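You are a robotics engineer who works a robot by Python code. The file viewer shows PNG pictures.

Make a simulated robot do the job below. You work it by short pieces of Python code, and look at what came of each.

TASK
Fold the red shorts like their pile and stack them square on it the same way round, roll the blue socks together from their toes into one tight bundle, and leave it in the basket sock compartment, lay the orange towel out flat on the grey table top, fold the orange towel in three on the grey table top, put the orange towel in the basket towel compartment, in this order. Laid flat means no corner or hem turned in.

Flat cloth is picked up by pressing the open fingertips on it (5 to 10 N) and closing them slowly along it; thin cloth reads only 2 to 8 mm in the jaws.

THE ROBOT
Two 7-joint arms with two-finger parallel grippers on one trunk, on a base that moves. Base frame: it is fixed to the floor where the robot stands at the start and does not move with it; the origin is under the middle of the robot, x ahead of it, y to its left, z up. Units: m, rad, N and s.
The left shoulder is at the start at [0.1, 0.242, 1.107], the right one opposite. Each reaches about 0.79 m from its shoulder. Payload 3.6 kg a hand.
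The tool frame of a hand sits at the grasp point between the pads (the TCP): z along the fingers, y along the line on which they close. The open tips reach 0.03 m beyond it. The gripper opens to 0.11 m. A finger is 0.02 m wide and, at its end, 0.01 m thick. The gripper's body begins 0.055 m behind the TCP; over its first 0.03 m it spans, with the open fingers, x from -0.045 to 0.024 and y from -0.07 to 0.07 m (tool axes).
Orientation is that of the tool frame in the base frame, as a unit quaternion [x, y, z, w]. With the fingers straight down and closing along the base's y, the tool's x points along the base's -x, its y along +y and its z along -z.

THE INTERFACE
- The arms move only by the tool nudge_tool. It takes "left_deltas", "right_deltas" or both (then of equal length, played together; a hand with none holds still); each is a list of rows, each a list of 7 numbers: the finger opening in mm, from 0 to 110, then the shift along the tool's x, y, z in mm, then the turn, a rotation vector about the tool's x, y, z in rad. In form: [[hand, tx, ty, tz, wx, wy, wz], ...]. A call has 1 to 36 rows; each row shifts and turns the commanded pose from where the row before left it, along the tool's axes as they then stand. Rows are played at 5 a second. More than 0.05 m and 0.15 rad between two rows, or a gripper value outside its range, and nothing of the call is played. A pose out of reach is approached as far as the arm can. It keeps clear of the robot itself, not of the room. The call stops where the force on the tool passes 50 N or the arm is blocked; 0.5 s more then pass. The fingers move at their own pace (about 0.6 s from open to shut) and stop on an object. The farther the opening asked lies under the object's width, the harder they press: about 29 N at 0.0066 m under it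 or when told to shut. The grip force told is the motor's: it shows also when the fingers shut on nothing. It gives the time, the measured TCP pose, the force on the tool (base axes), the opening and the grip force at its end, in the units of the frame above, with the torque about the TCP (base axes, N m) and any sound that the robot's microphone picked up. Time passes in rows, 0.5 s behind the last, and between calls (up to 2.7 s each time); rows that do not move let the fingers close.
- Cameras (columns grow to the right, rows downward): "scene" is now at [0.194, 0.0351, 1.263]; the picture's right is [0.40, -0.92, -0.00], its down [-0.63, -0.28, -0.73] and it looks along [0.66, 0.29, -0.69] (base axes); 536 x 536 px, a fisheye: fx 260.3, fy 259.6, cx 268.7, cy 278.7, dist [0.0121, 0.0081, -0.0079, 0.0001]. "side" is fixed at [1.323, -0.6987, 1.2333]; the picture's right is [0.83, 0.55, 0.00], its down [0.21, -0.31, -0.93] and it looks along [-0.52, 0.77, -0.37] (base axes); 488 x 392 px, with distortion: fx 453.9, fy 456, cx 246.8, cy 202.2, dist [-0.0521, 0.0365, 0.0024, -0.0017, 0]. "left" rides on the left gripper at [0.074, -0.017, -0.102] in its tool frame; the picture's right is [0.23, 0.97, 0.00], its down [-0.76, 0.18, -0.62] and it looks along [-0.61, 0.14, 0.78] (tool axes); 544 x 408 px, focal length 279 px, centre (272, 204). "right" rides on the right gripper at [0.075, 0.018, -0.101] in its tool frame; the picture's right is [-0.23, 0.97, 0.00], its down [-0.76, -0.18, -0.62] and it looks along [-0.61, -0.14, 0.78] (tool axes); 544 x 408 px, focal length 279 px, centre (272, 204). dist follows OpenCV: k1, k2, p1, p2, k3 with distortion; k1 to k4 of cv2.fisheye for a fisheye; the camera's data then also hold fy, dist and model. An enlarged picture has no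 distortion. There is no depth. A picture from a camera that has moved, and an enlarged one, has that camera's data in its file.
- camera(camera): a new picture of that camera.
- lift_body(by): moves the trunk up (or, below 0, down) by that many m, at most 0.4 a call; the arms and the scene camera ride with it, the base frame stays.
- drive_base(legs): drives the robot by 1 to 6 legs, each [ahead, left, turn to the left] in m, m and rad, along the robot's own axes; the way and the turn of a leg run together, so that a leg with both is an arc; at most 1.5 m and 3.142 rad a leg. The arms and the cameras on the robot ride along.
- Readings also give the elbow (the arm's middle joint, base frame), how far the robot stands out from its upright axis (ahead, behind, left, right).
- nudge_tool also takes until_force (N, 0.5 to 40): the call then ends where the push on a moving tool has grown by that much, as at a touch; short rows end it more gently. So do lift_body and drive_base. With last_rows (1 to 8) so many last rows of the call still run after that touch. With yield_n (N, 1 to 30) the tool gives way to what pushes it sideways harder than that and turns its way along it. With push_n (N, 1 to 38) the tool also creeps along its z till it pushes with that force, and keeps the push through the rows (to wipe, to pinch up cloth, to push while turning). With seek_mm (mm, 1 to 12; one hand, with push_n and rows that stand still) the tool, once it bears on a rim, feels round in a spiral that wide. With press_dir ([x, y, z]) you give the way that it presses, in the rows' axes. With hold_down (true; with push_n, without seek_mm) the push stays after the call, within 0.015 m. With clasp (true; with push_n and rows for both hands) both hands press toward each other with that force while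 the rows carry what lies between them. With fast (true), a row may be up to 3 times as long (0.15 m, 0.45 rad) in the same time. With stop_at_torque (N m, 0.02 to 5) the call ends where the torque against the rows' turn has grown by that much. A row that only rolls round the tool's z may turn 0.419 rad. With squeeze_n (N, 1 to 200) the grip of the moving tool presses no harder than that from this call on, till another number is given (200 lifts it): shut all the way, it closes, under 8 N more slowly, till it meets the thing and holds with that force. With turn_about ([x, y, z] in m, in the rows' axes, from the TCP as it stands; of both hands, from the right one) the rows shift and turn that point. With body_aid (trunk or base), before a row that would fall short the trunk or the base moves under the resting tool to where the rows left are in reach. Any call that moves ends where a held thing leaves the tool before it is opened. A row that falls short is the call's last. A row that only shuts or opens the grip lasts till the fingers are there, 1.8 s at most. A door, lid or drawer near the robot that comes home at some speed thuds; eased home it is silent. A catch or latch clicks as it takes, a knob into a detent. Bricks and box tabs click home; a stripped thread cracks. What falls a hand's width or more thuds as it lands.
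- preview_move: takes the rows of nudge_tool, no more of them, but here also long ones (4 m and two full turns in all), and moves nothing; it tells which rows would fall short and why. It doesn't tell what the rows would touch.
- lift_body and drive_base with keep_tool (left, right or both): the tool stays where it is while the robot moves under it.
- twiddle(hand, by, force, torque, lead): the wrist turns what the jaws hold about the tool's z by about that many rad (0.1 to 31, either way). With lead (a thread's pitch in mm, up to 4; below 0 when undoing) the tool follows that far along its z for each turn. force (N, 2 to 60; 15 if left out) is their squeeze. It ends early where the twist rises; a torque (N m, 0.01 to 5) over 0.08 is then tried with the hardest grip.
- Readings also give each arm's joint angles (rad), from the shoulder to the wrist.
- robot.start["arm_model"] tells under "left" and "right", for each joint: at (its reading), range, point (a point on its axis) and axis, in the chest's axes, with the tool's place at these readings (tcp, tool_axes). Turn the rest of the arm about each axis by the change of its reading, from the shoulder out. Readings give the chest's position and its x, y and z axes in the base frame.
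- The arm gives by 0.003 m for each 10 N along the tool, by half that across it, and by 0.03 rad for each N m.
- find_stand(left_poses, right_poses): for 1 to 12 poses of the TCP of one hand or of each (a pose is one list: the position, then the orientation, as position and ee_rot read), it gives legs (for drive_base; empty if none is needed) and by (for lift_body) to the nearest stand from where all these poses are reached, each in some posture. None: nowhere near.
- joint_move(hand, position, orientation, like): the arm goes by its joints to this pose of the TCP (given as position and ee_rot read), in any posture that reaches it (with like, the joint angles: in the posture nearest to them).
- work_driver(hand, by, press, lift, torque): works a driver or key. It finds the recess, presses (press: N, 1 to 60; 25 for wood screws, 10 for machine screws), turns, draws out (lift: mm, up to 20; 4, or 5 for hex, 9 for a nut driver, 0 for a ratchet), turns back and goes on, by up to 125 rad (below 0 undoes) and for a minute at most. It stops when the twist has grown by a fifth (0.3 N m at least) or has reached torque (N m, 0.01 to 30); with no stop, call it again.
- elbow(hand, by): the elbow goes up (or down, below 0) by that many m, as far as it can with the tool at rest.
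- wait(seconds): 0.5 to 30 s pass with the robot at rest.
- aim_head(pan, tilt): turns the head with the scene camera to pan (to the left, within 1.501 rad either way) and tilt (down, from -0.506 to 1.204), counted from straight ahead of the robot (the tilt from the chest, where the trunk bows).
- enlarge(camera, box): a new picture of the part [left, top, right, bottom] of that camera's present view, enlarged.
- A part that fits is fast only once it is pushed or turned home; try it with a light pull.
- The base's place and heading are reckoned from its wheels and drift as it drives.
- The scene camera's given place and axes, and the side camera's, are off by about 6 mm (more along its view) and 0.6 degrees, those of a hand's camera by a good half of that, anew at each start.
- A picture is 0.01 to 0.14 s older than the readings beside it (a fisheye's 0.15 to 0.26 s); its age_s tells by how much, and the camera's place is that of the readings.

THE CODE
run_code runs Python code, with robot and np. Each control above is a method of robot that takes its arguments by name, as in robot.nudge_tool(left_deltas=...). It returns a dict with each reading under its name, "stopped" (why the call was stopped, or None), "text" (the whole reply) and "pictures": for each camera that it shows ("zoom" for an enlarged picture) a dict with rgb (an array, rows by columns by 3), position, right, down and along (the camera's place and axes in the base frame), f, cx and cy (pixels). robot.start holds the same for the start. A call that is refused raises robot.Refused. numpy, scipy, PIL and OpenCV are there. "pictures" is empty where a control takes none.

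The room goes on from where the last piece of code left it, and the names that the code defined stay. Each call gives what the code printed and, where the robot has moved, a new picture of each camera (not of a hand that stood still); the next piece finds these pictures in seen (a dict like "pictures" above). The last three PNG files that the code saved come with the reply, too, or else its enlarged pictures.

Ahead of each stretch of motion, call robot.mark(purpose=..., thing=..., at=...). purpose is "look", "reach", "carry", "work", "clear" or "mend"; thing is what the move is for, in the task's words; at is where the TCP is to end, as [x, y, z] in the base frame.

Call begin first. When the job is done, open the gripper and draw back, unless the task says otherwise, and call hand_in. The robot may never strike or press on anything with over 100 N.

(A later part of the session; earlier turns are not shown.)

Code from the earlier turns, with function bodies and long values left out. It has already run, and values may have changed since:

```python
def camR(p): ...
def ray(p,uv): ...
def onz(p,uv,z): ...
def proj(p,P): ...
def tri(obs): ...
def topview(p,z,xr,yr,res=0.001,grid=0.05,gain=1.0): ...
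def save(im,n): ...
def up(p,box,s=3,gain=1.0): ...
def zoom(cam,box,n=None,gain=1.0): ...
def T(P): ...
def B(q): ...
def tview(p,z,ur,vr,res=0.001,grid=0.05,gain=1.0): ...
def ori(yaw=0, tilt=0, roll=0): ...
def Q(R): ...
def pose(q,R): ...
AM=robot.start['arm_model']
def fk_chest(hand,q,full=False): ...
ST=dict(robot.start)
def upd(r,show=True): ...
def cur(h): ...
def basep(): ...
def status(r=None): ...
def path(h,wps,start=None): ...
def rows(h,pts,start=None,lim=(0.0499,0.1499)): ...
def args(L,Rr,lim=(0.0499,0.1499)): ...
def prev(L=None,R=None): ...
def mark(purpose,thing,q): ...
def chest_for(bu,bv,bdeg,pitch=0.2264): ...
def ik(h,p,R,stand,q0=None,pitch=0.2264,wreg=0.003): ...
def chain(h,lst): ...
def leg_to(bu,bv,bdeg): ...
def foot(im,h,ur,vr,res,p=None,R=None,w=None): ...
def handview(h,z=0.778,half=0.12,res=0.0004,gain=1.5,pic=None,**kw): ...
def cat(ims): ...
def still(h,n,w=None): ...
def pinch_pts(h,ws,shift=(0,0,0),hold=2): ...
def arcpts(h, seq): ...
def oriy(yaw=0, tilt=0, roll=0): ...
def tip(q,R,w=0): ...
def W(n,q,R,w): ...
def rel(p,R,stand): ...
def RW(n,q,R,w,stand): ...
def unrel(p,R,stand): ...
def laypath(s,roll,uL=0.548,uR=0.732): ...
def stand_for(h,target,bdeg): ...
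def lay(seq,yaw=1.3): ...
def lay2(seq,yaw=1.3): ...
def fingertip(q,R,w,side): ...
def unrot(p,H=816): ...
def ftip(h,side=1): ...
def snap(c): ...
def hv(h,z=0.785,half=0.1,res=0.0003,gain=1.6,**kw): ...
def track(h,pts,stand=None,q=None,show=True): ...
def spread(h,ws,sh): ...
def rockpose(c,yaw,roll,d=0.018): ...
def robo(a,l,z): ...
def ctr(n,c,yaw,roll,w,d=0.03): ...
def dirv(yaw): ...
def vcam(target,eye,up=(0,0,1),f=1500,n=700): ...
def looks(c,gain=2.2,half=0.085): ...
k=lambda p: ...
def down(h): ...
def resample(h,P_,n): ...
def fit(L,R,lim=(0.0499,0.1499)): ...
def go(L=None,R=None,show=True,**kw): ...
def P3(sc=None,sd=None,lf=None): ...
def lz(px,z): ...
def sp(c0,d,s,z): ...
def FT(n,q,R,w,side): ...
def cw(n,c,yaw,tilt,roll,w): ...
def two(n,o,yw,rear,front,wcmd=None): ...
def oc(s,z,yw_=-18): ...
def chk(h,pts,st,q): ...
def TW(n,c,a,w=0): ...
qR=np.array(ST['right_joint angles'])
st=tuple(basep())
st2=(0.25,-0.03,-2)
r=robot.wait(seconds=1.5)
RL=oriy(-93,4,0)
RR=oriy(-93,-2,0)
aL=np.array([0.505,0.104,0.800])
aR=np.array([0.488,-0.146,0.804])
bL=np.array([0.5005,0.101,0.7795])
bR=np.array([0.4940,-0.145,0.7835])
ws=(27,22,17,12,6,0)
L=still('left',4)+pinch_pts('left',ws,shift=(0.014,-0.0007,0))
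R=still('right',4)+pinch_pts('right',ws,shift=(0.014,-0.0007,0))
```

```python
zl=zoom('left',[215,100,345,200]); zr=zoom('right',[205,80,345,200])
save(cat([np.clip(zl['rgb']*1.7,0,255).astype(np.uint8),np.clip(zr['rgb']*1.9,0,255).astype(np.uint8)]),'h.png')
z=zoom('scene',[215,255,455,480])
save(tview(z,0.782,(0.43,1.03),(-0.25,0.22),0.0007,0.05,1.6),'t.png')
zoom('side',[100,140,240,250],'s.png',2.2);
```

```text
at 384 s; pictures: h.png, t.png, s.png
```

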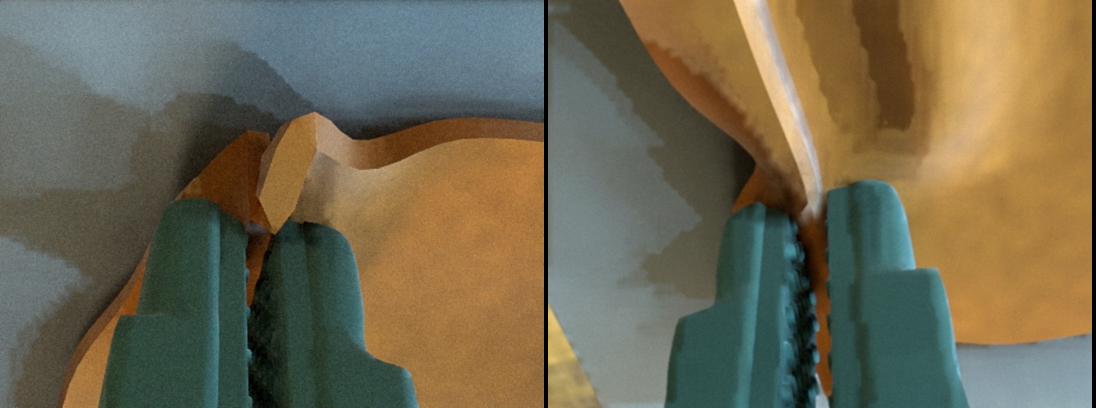

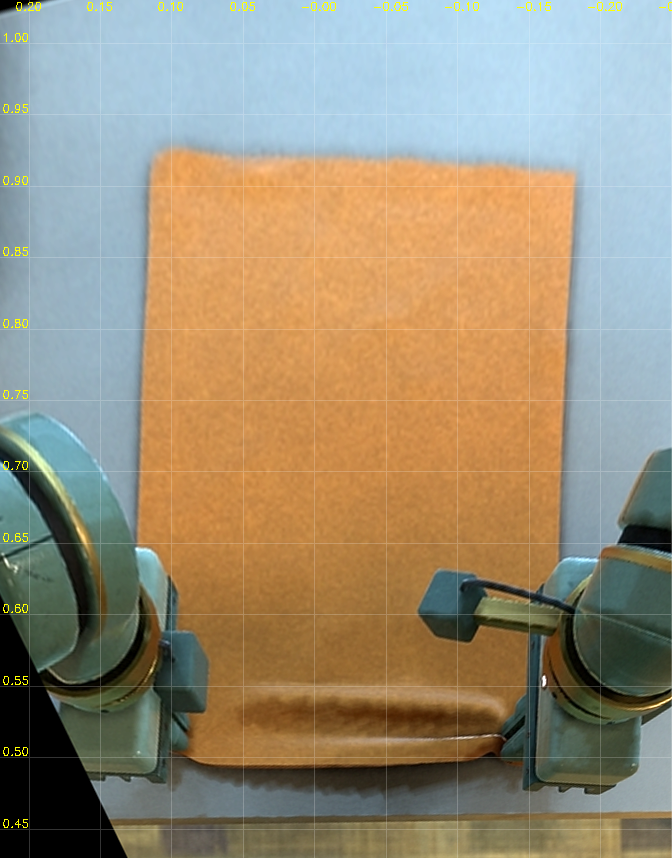

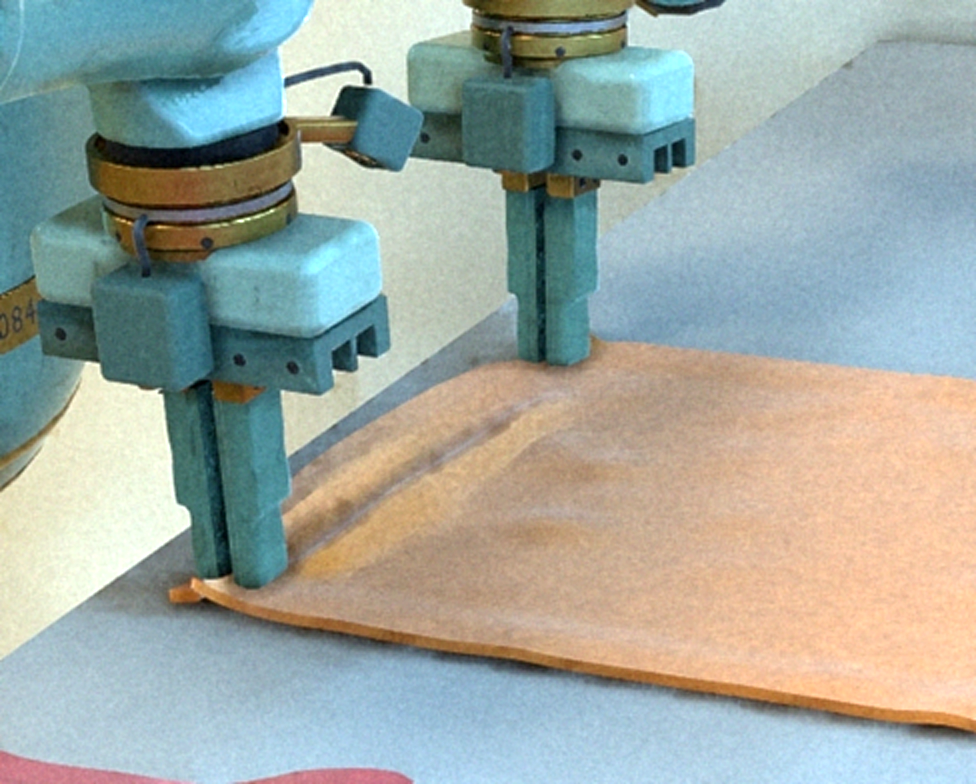

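```python
def tipsof(h):
    p,R_=cur(h); return p+0.03*T(R_[:,2])
sL,sR=tipsof('left'),tipsof('right'); print(sL,sR)
eL=np.array([0.729,0.0945,0.797]); eR=np.array([0.711,-0.1485,0.801])
def arc(s,e,R_,prof):
    out=[]
    for n,f,dz in prof:
        q=s+(e-s)*f; q[2]=s[2]+dz; out.append(W(n,q,R_,0))
    out[-1]=W(prof[-1][0],e,R_,0); return out
prof=[(3,0.075,0.032),(3,0.29,0.068),(2,0.52,0.080),(2,0.77,0.064),(2,0.93,0.036),(2,1,0.016)]
mark('work','fold near third of the orange towel',tip(eL,RL,0))
L=path('left',arc(sL,eL,RL,prof)); R=path('right',arc(np.r_[sR[:2],0.785],eR,RR,prof))
prev(L,R); go(L,R)
z=zoom('scene',[215,255,455,480])
save(tview(z,0.782,(0.43,1.03),(-0.25,0.22),0.0007,0.05,1.6),'t.png')
zoom('side',[140,140,330,270],'s.png',2.2);
```

```text
[0.5131 0.0999 0.7815] [ 0.5073 -0.1449  0.787 ]
PREVIEW: every row is in reach
  > left joints allow a turn about the tool's z of: [3.142, -2.967]
  > right joints allow a turn about the tool's z of: [4.363, -2.094]
left p [0.73   0.0973 0.8264] z [-0.   -0.07 -1.  ] y [ 1.   -0.05 -0.  ] w 0.0024 gf 16.9 F [-0.2 -0.8  0.1] q [ 1.14  0.28 -0.84  1.45  1.78 -2.36  0.07] elb [0.52 0.29 0.94]
right p [ 0.7118 -0.1506  0.8293] z [ 0.    0.04 -1.  ] y [ 1.   -0.06  0.  ] w 0.0046 gf 18.3 F [0.2 0.3 1.8] q [ 1.71  0.54 -1.74  1.6  -2.1   1.58 -0.9 ] elb [ 0.55 -0.39  1.08]
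t 386.8 base [ 0.1646 -0.0169  0.4172] chest [ 0.2484 -0.018   1.1135]
at 387 s; pictures: scene, right, left, side, t.png, s.png
```

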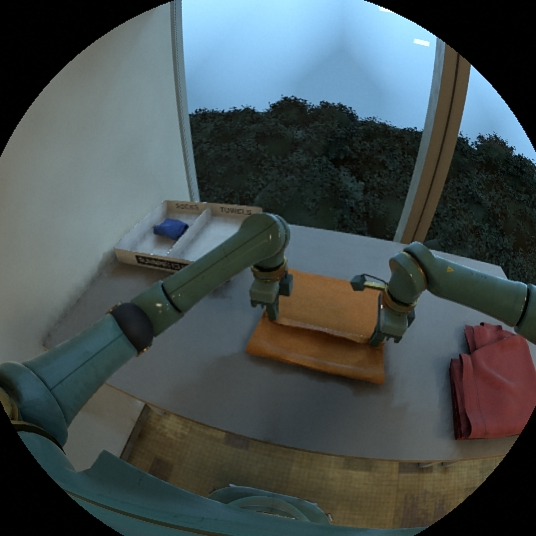

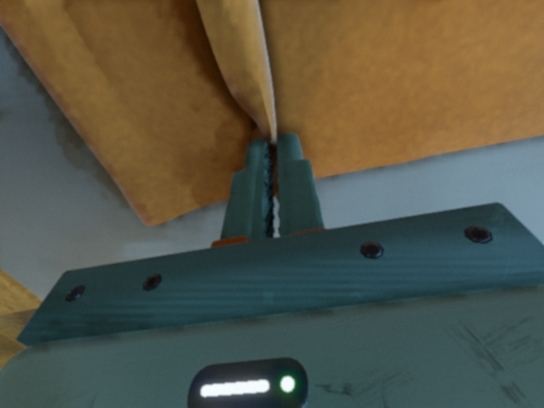

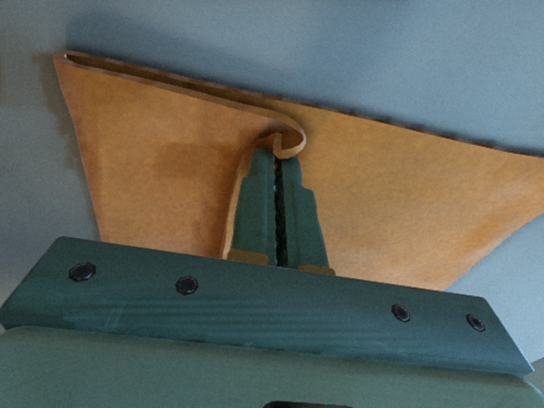

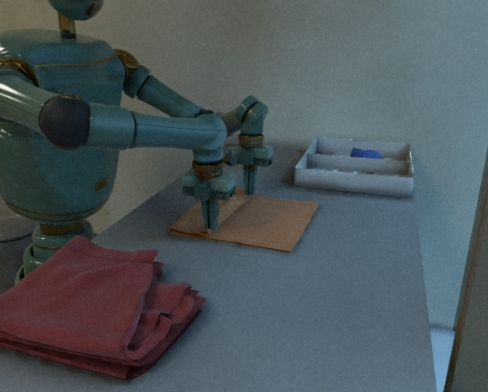

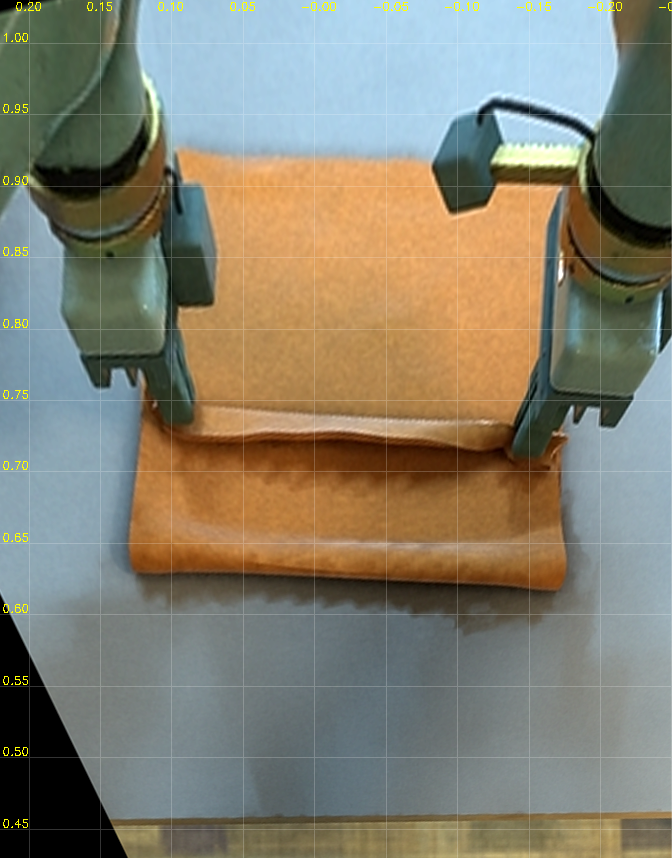

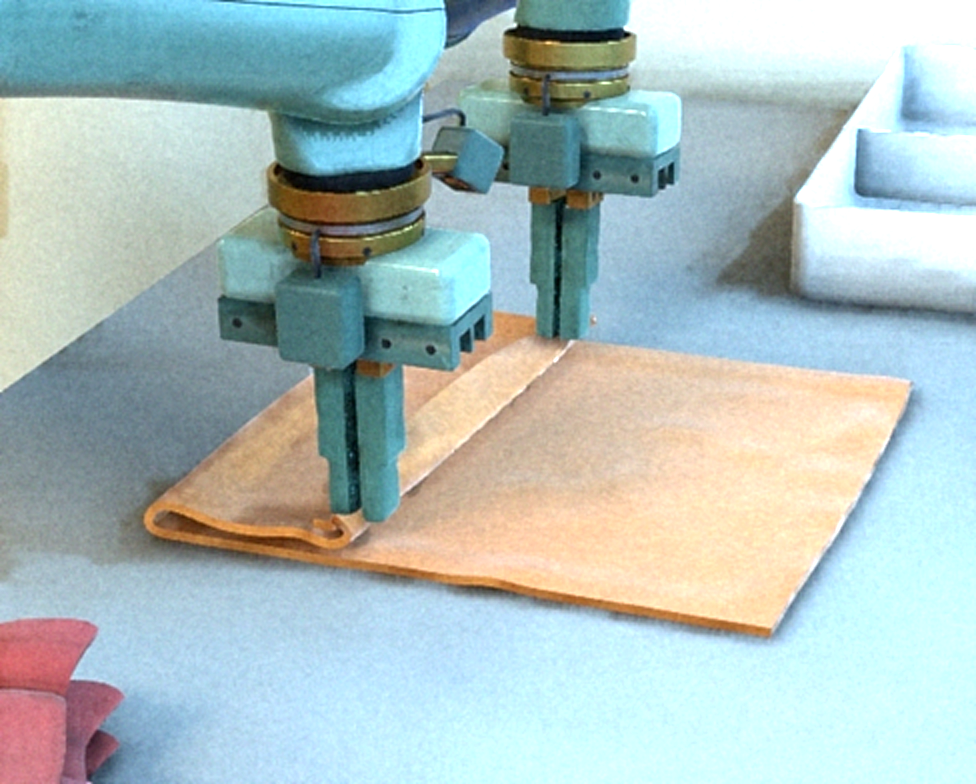

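```python
mark('work','release the near hem of the orange towel',cur('left')[0])
L=path('left',[W(3,eL+[0,0,0.001],RL,66)]); R=path('right',[W(3,eR+[0,0,0.002],RR,66)])
go(L,R)
z=zoom('scene',[215,255,455,480])
save(tview(z,0.785,(0.58,0.98),(-0.25,0.22),0.0006,0.05,1.6),'t.png')
zoom('side',[140,140,330,270],'s.png',2.2);
save(cat([hv('left',0.789,0.07,0.00025),hv('right',0.793,0.07,0.00025)]),'h.png')
```

```text
> left joints allow a turn about the tool's z of: [3.142, -2.967]
  > right joints allow a turn about the tool's z of: [4.363, -2.094]
left p [0.7296 0.0968 0.8284] z [-0.   -0.07 -1.  ] y [ 1.   -0.05  0.  ] w 0.0665 gf 0.1 F [0.3 0.2 0. ] q [ 1.15  0.28 -0.85  1.45  1.79 -2.37  0.08] elb [0.52 0.29 0.94]
right p [ 0.7114 -0.15    0.8323] z [ 0.    0.04 -1.  ] y [ 1.   -0.06 -0.  ] w 0.0665 gf 0.0 F [-0.1  0.   0. ] q [ 1.72  0.54 -1.74  1.6  -2.1   1.59 -0.9 ] elb [ 0.55 -0.39  1.08]
t 387.9 base [ 0.1646 -0.0169  0.4172] chest [ 0.2487 -0.0179  1.1133]
at 388 s; pictures: scene, right, left, side, t.png, s.png, h.png
```

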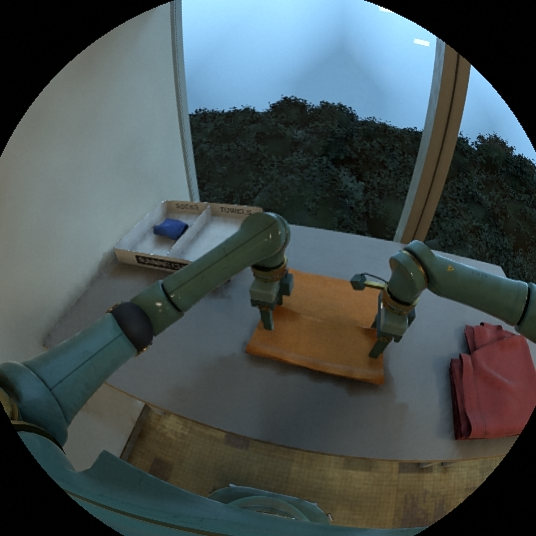

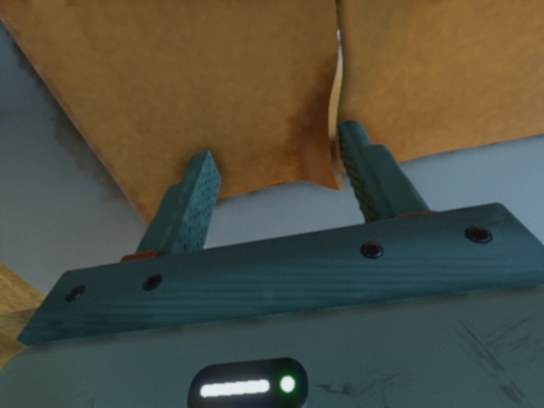

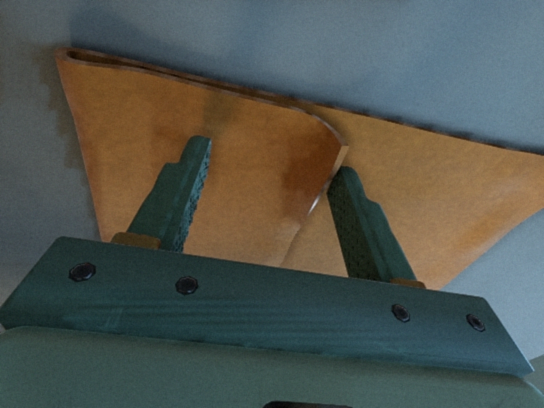

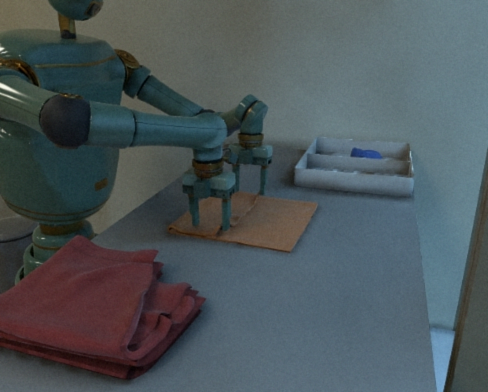

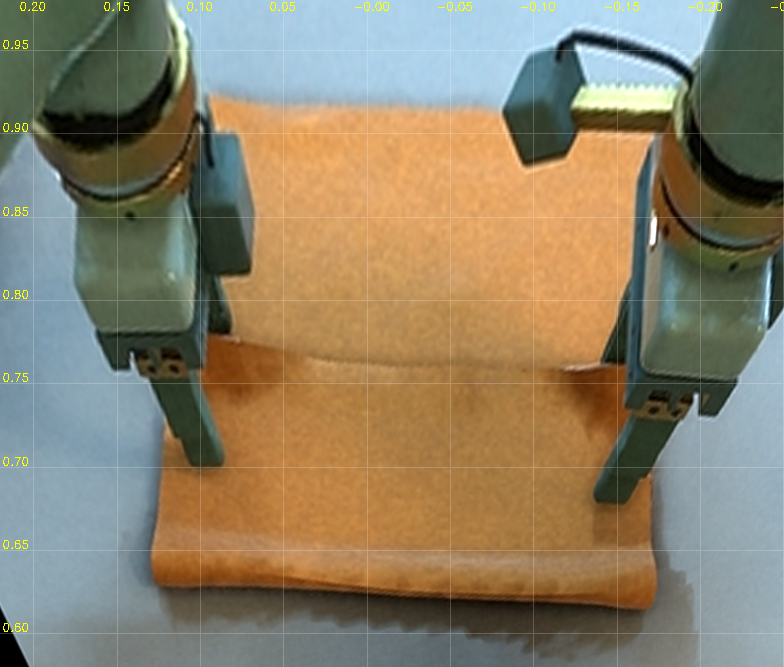

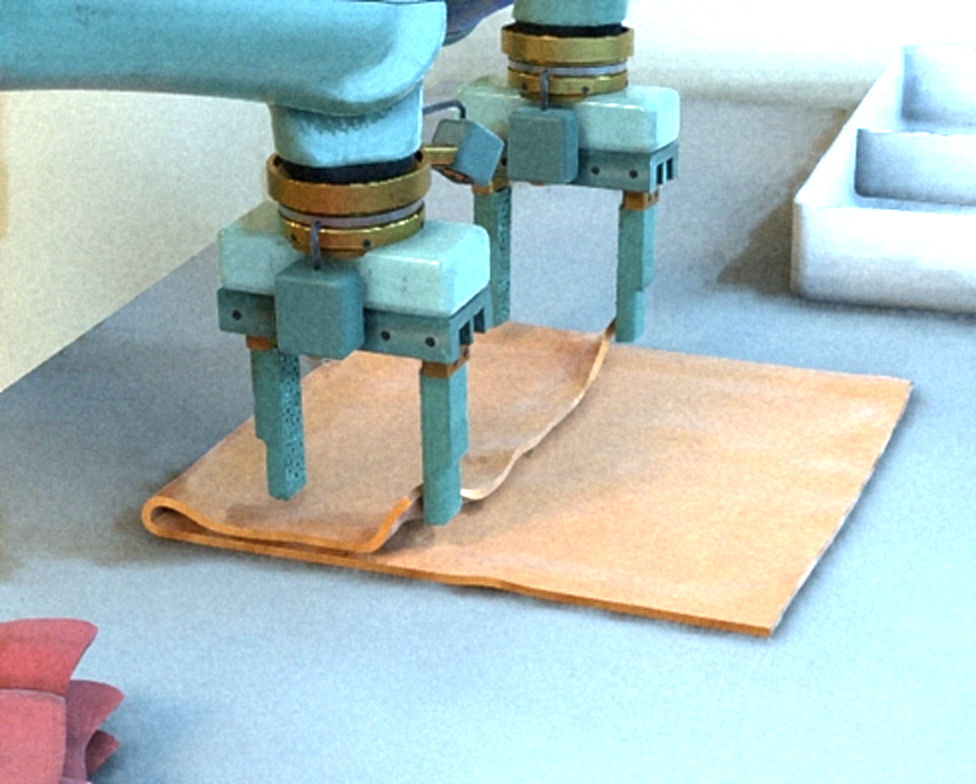

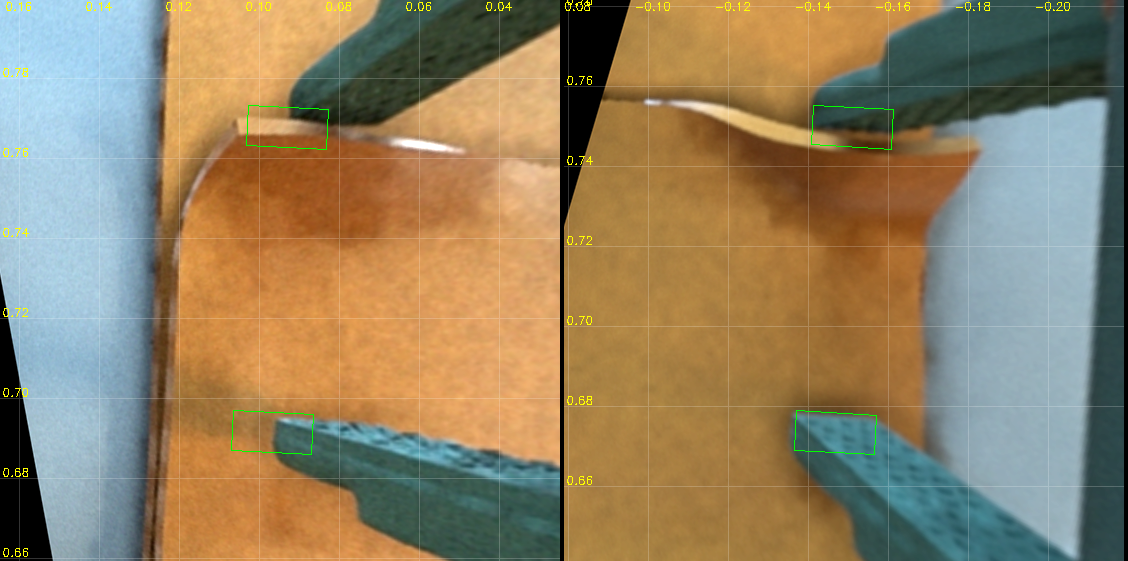

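```python
print({k:v for k,v in ST.items() if 'stand' in k})
mark('reach','orange towel far corners',cur('left')[0]+[0.084,0,0])
r=robot.drive_base(legs=[[0.084,0,0]]); upd(r)
z=zoom('scene',[190,270,460,500],'z.png',1.5)
save(tview(z,0.785,(0.58,0.98),(-0.25,0.22),0.0006,0.05,1.6),'t.png')
save(cat([hv('left',0.7833,0.13,0.0004),hv('right',0.7874,0.13,0.0004)]),'h.png')
```

```text
{'stands out': [0.62, 0.31, 0.38, 0.45]}
left p [0.813  0.097  0.8288] z [-0.   -0.07 -1.  ] y [ 1.   -0.05  0.  ] w 0.0665 gf 0.0 F [-0.1 -0.1  0.2] q [ 1.15  0.28 -0.85  1.45  1.79 -2.37  0.08] elb [0.6  0.29 0.94]
right p [ 0.7939 -0.1495  0.8326] z [ 0.    0.04 -1.  ] y [ 1.   -0.06 -0.  ] w 0.0665 gf 0.0 F [ 0.   0.  -0.1] q [ 1.72  0.54 -1.74  1.6  -2.1   1.59 -0.9 ] elb [ 0.64 -0.39  1.08]
t 389.9 base [ 0.2484 -0.0172  0.5318] chest [ 0.3313 -0.0167  1.1134]
at 390 s; pictures: scene, right, left, side, z.png, t.png, h.png
```

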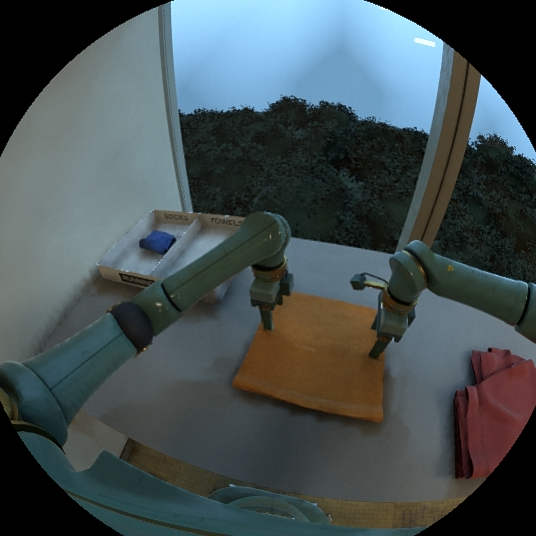

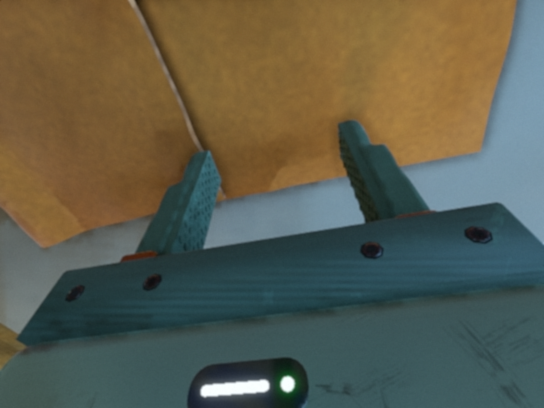

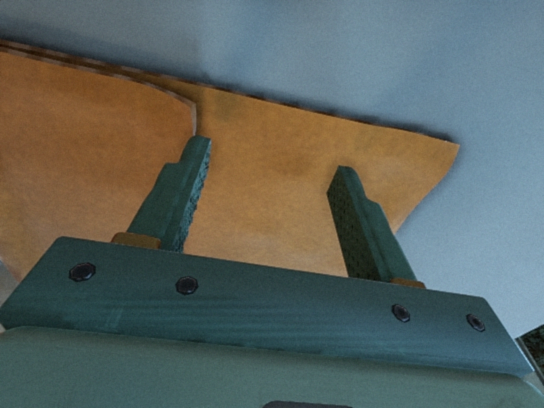

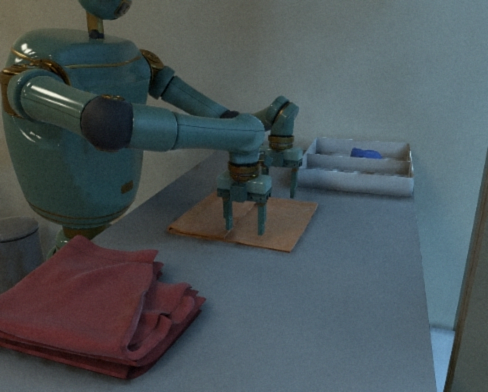

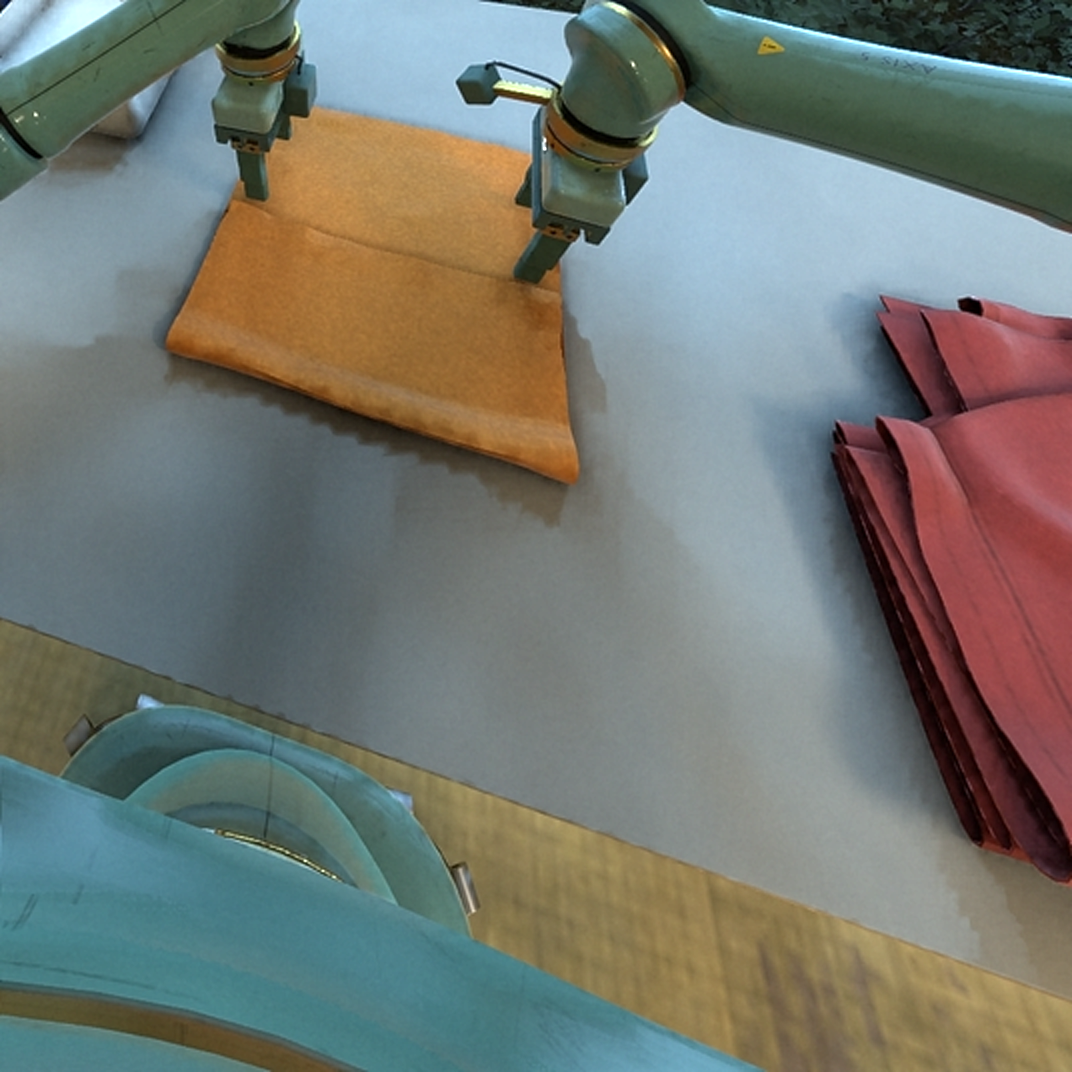

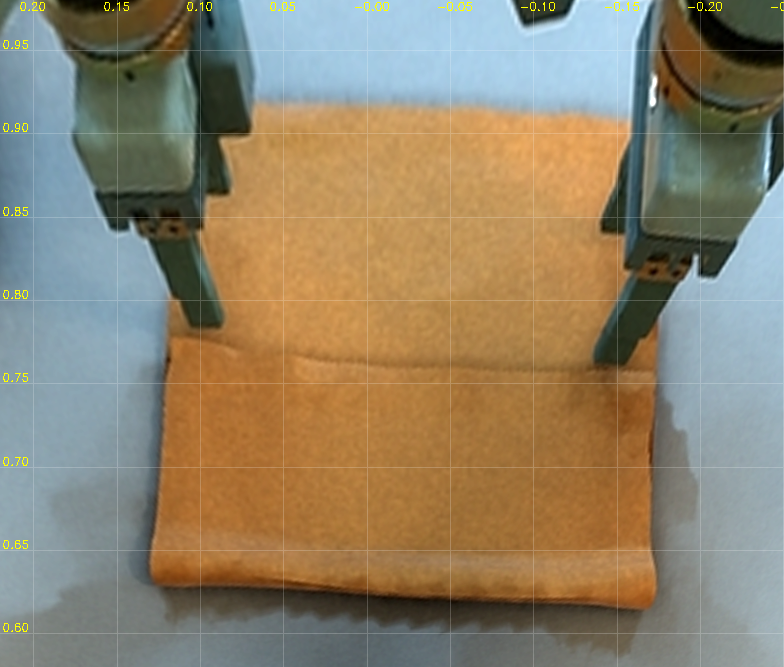

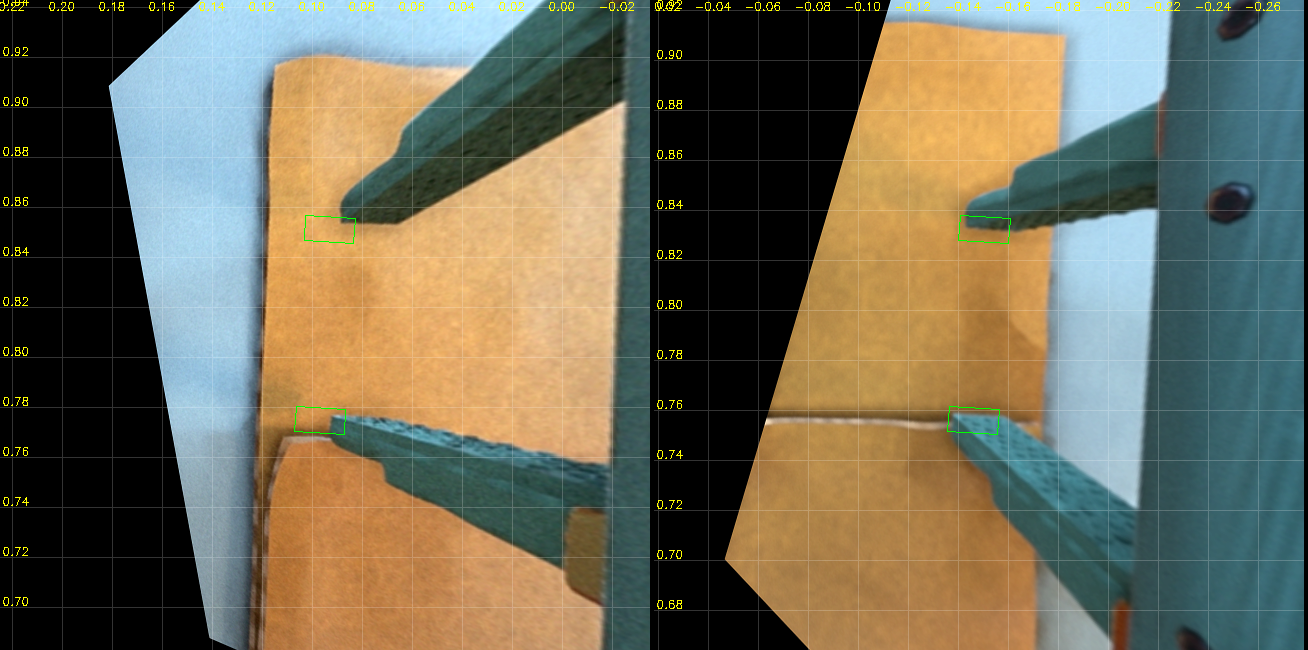

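```python
RL=oriy(-92,6,0); RR=oriy(-92,-4,0)
bL=np.array([0.8945,0.0965,0.7795]); bR=np.array([0.885,-0.164,0.7835])
mark('reach','orange towel far corners',tip(bL,RL,32))
L=path('left',[W(3,[0.868,0.096,0.801],RL,42),W(3,bL+[0,0,0.012],RL,32)]); R=path('right',[W(3,[0.855,-0.160,0.805],RR,42),W(3,bR+[0,0,0.012],RR,32)])
prev(L,R); go(L,R)
save(cat([hv('left',0.7833,0.06,0.0002),hv('right',0.7874,0.06,0.0002)]),'h.png')
```

```text
PREVIEW: every row is in reach
  > left joints allow a turn about the tool's z of: [2.618, -3.316]
  > right joints allow a turn about the tool's z of: [4.538, -1.745]
left p [0.8948 0.0991 0.8221] z [-0.   -0.1  -0.99] y [ 1.   -0.04 -0.  ] w 0.0324 gf 0.0 F [-0.1  0.   0.1] q [ 1.3   0.1  -0.76  0.9   1.53 -2.12 -0.37] elb [0.63 0.24 0.98]
right p [ 0.8846 -0.1661  0.8255] z [ 0.    0.07 -1.  ] y [ 1.   -0.03  0.  ] w 0.0324 gf 0.1 F [-0.4 -0.1 -0.2] q [ 1.7   0.38 -1.72  1.09 -1.97  1.57 -1.29] elb [ 0.65 -0.34  1.08]
t 391.6 base [ 0.2482 -0.0172  0.5318] chest [ 0.3317 -0.0167  1.1134]
at 392 s; pictures: scene, right, left, side, h.png
```

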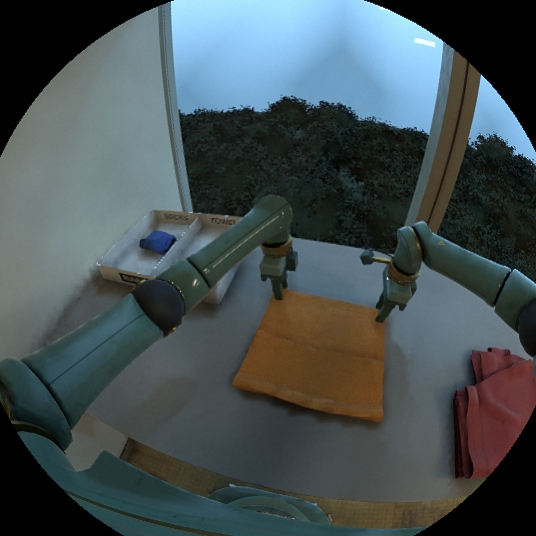

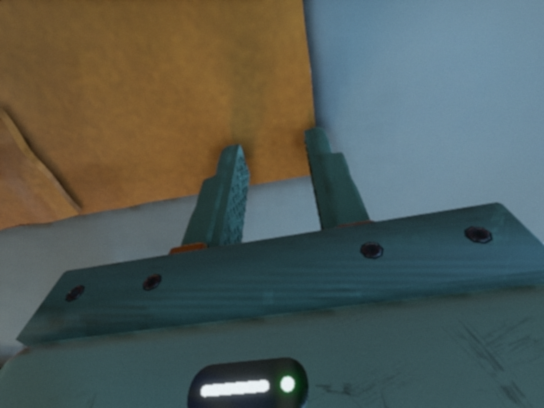

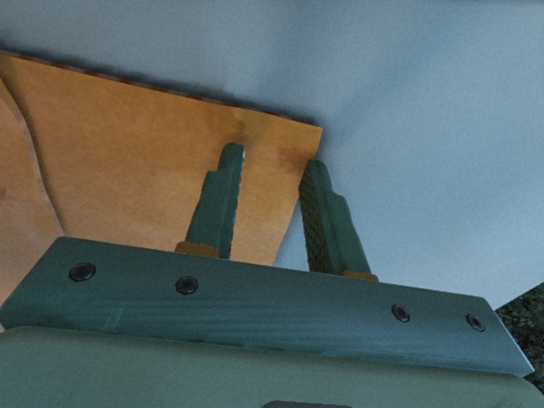

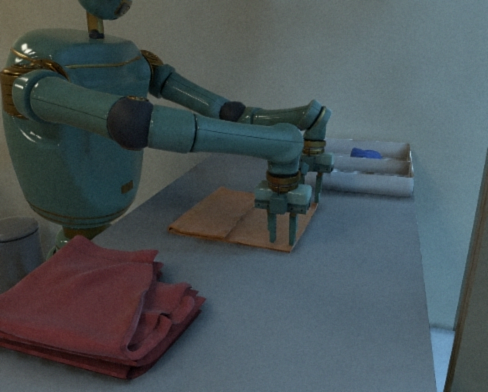

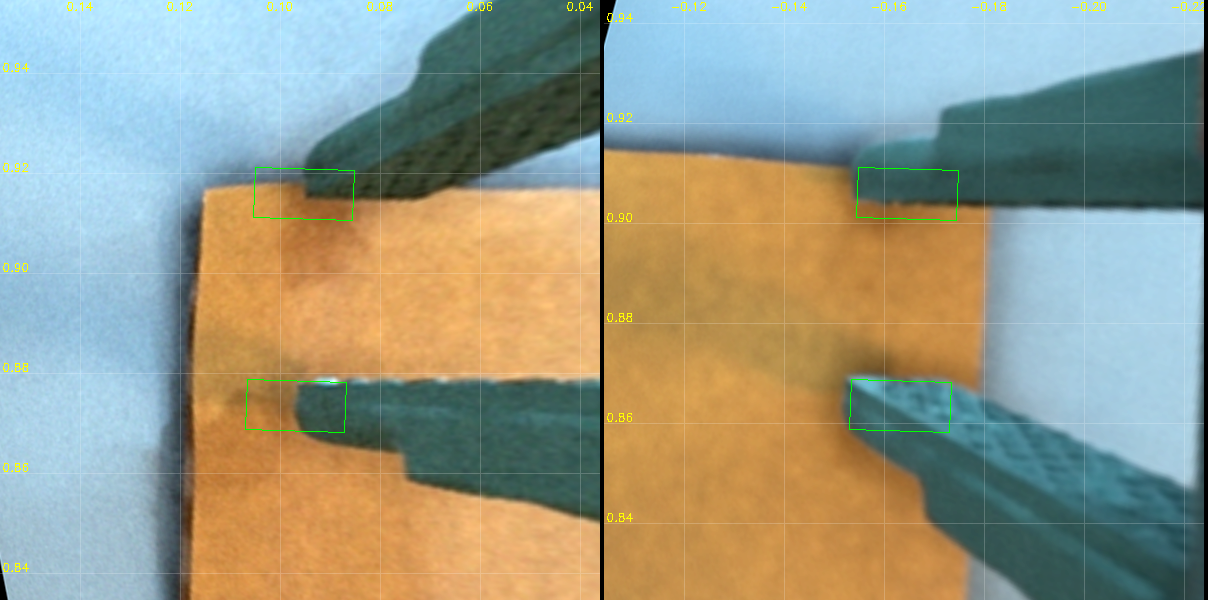

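```python
bL=np.array([0.893,0.098,0.7795]); bR=np.array([0.885,-0.164,0.7835])
L=path('left',[W(3,bL,RL,32)]); R=path('right',[W(3,bR,RR,32)])
go(L,R,until_force=2.5,show=False)
mark('work','pinch orange towel far corners',tip(bL+[-0.014,0,0],RL,0))
L=still('left',4)+pinch_pts('left',ws,shift=(-0.014,0.0005,0)); R=still('right',4)+pinch_pts('right',ws,shift=(-0.014,0.0005,0))
go(L,R,push_n=7,press_dir=[0,0,1],squeeze_n=20)
zl=zoom('left',[215,100,345,200]); zr=zoom('right',[205,80,345,200])
save(cat([np.clip(zl['rgb']*1.5,0,255).astype(np.uint8),np.clip(zr['rgb']*1.7,0,255).astype(np.uint8)]),'h.png')
z=zoom('scene',[190,270,460,500])
save(tview(z,0.785,(0.58,0.98),(-0.25,0.22),0.0006,0.05,1.6),'t.png')
zoom('side',[150,150,340,270],'s.png',2.2);
```

```text
STOPPED stopped in row 3 (right hand): the force on the tool changed by as much as was asked; the commanded pose now lies on the row's line, as far along as the tool got
  > left joints allow a turn about the tool's z of: [2.618, -3.316]
  > right joints allow a turn about the tool's z of: [4.538, -1.745]
left p [0.8799 0.1005 0.8107] z [ 0.01 -0.11 -0.99] y [ 1.   -0.03  0.01] w 0.0036 gf 17.9 F [ 2.2 -0.7  8.2] q [ 1.24  0.14 -0.76  1.02  1.54 -2.13 -0.32] elb [0.62 0.25 0.96]
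right p [ 0.8723 -0.1656  0.8174] z [ 0.01  0.07 -1.  ] y [ 1.   -0.03  0.  ] w 0.0026 gf 18.3 F [1.6 1.  6.9] q [ 1.68  0.41 -1.72  1.16 -1.99  1.54 -1.23] elb [ 0.65 -0.35  1.07]
t 395.9 base [ 0.2482 -0.0172  0.5318] chest [ 0.3308 -0.0167  1.1136]
at 396 s; pictures: scene, right, left, side, h.png, t.png, s.png
```

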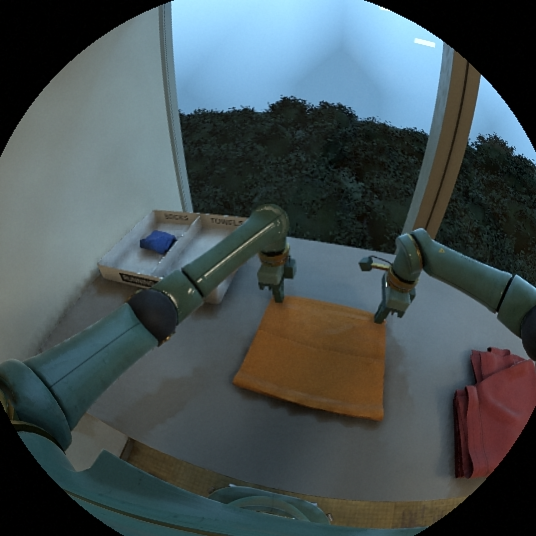

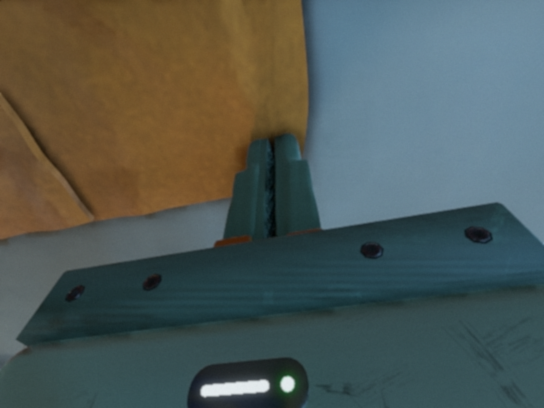

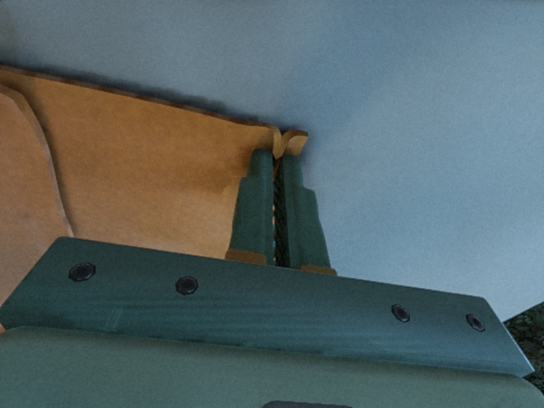

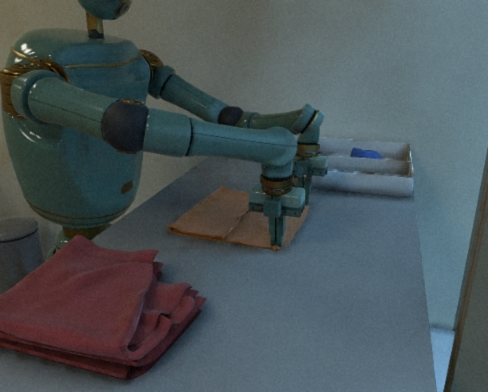

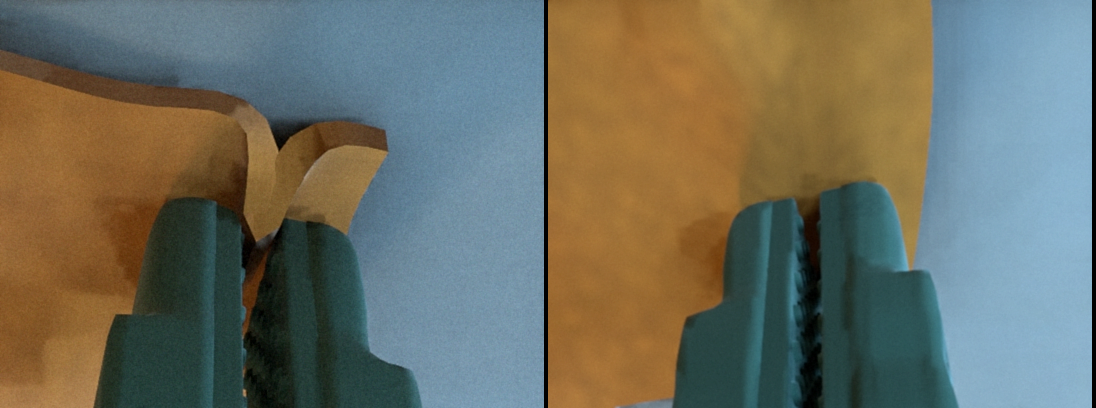

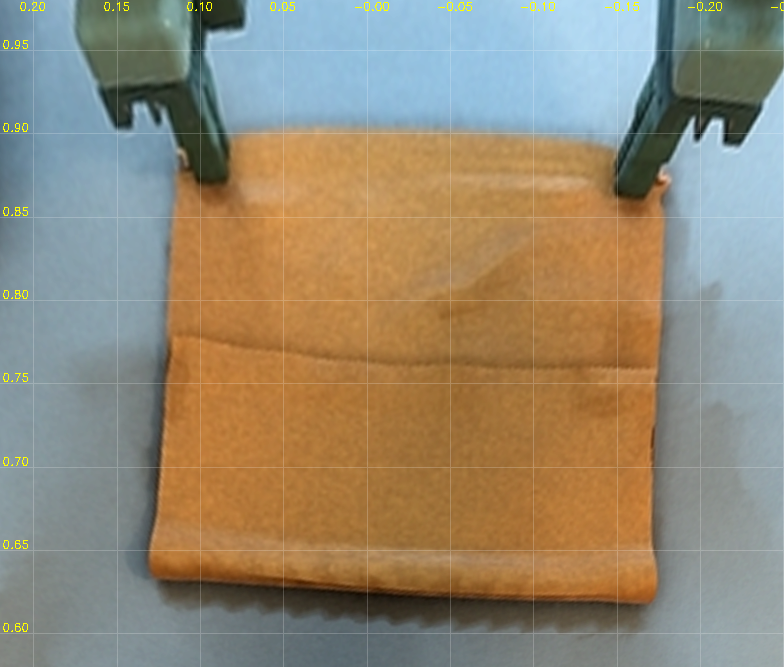

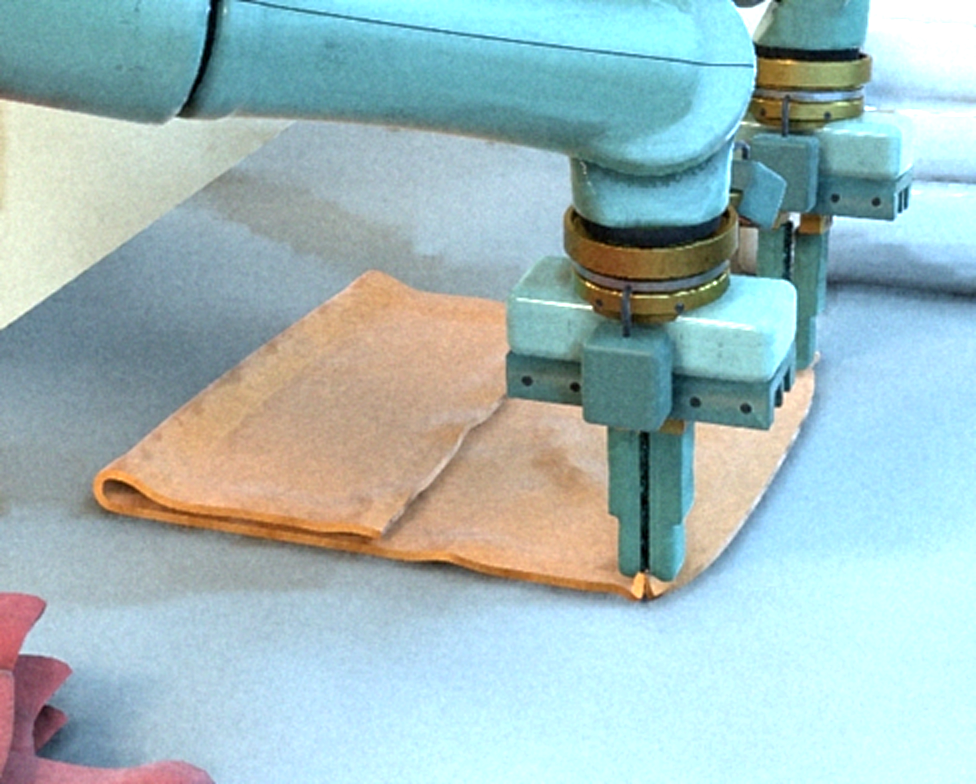

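```python
sL,sR=tipsof('left'),tipsof('right'); print(sL,sR)
eL=np.array([0.681,0.1035,0.800]); eR=np.array([0.666,-0.1545,0.804])
prof=[(3,0.075,0.032),(3,0.29,0.067),(2,0.52,0.078),(2,0.77,0.064),(2,0.93,0.038),(2,1,0.019)]
mark('work','fold far third of the orange towel',tip(eL,RL,0))
L=path('left',arc(np.r_[sL[:2],0.781],eL,RL,prof)); R=path('right',arc(np.r_[sR[:2],0.785],eR,RR,prof))
prev(L,R); go(L,R)
z=zoom('scene',[190,270,460,500])
save(tview(z,0.787,(0.55,0.9),(-0.25,0.22),0.0006,0.05,1.6),'t.png')
zoom('side',[150,150,320,270],'s.png',2.2);
```

```text
[0.8801 0.0972 0.7809] [ 0.8726 -0.1635  0.7875]
PREVIEW: every row is in reach
  > left joints allow a turn about the tool's z of: [3.665, -2.618]
  > right joints allow a turn about the tool's z of: [4.014, -2.618]
left p [0.6808 0.1066 0.8287] z [-0.01 -0.1  -1.  ] y [ 1.   -0.03 -0.  ] w 0.0036 gf 17.5 F [ 0.3 -0.5  0.1] q [ 1.03  0.56 -0.98  2.06  1.95 -2.35  0.48] elb [0.56 0.37 0.93]
right p [ 0.6646 -0.1559  0.833 ] z [ 0.    0.07 -1.  ] y [ 1.   -0.03 -0.  ] w 0.0024 gf 17.5 F [0.6 0.7 0.3] q [ 1.7   0.74 -1.77  2.16 -2.24  1.58 -0.55] elb [ 0.6  -0.45  1.08]
t 399.2 base [ 0.2482 -0.0172  0.5318] chest [ 0.3316 -0.0169  1.1139]
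at 399 s; pictures: scene, right, left, side, t.png, s.png
```

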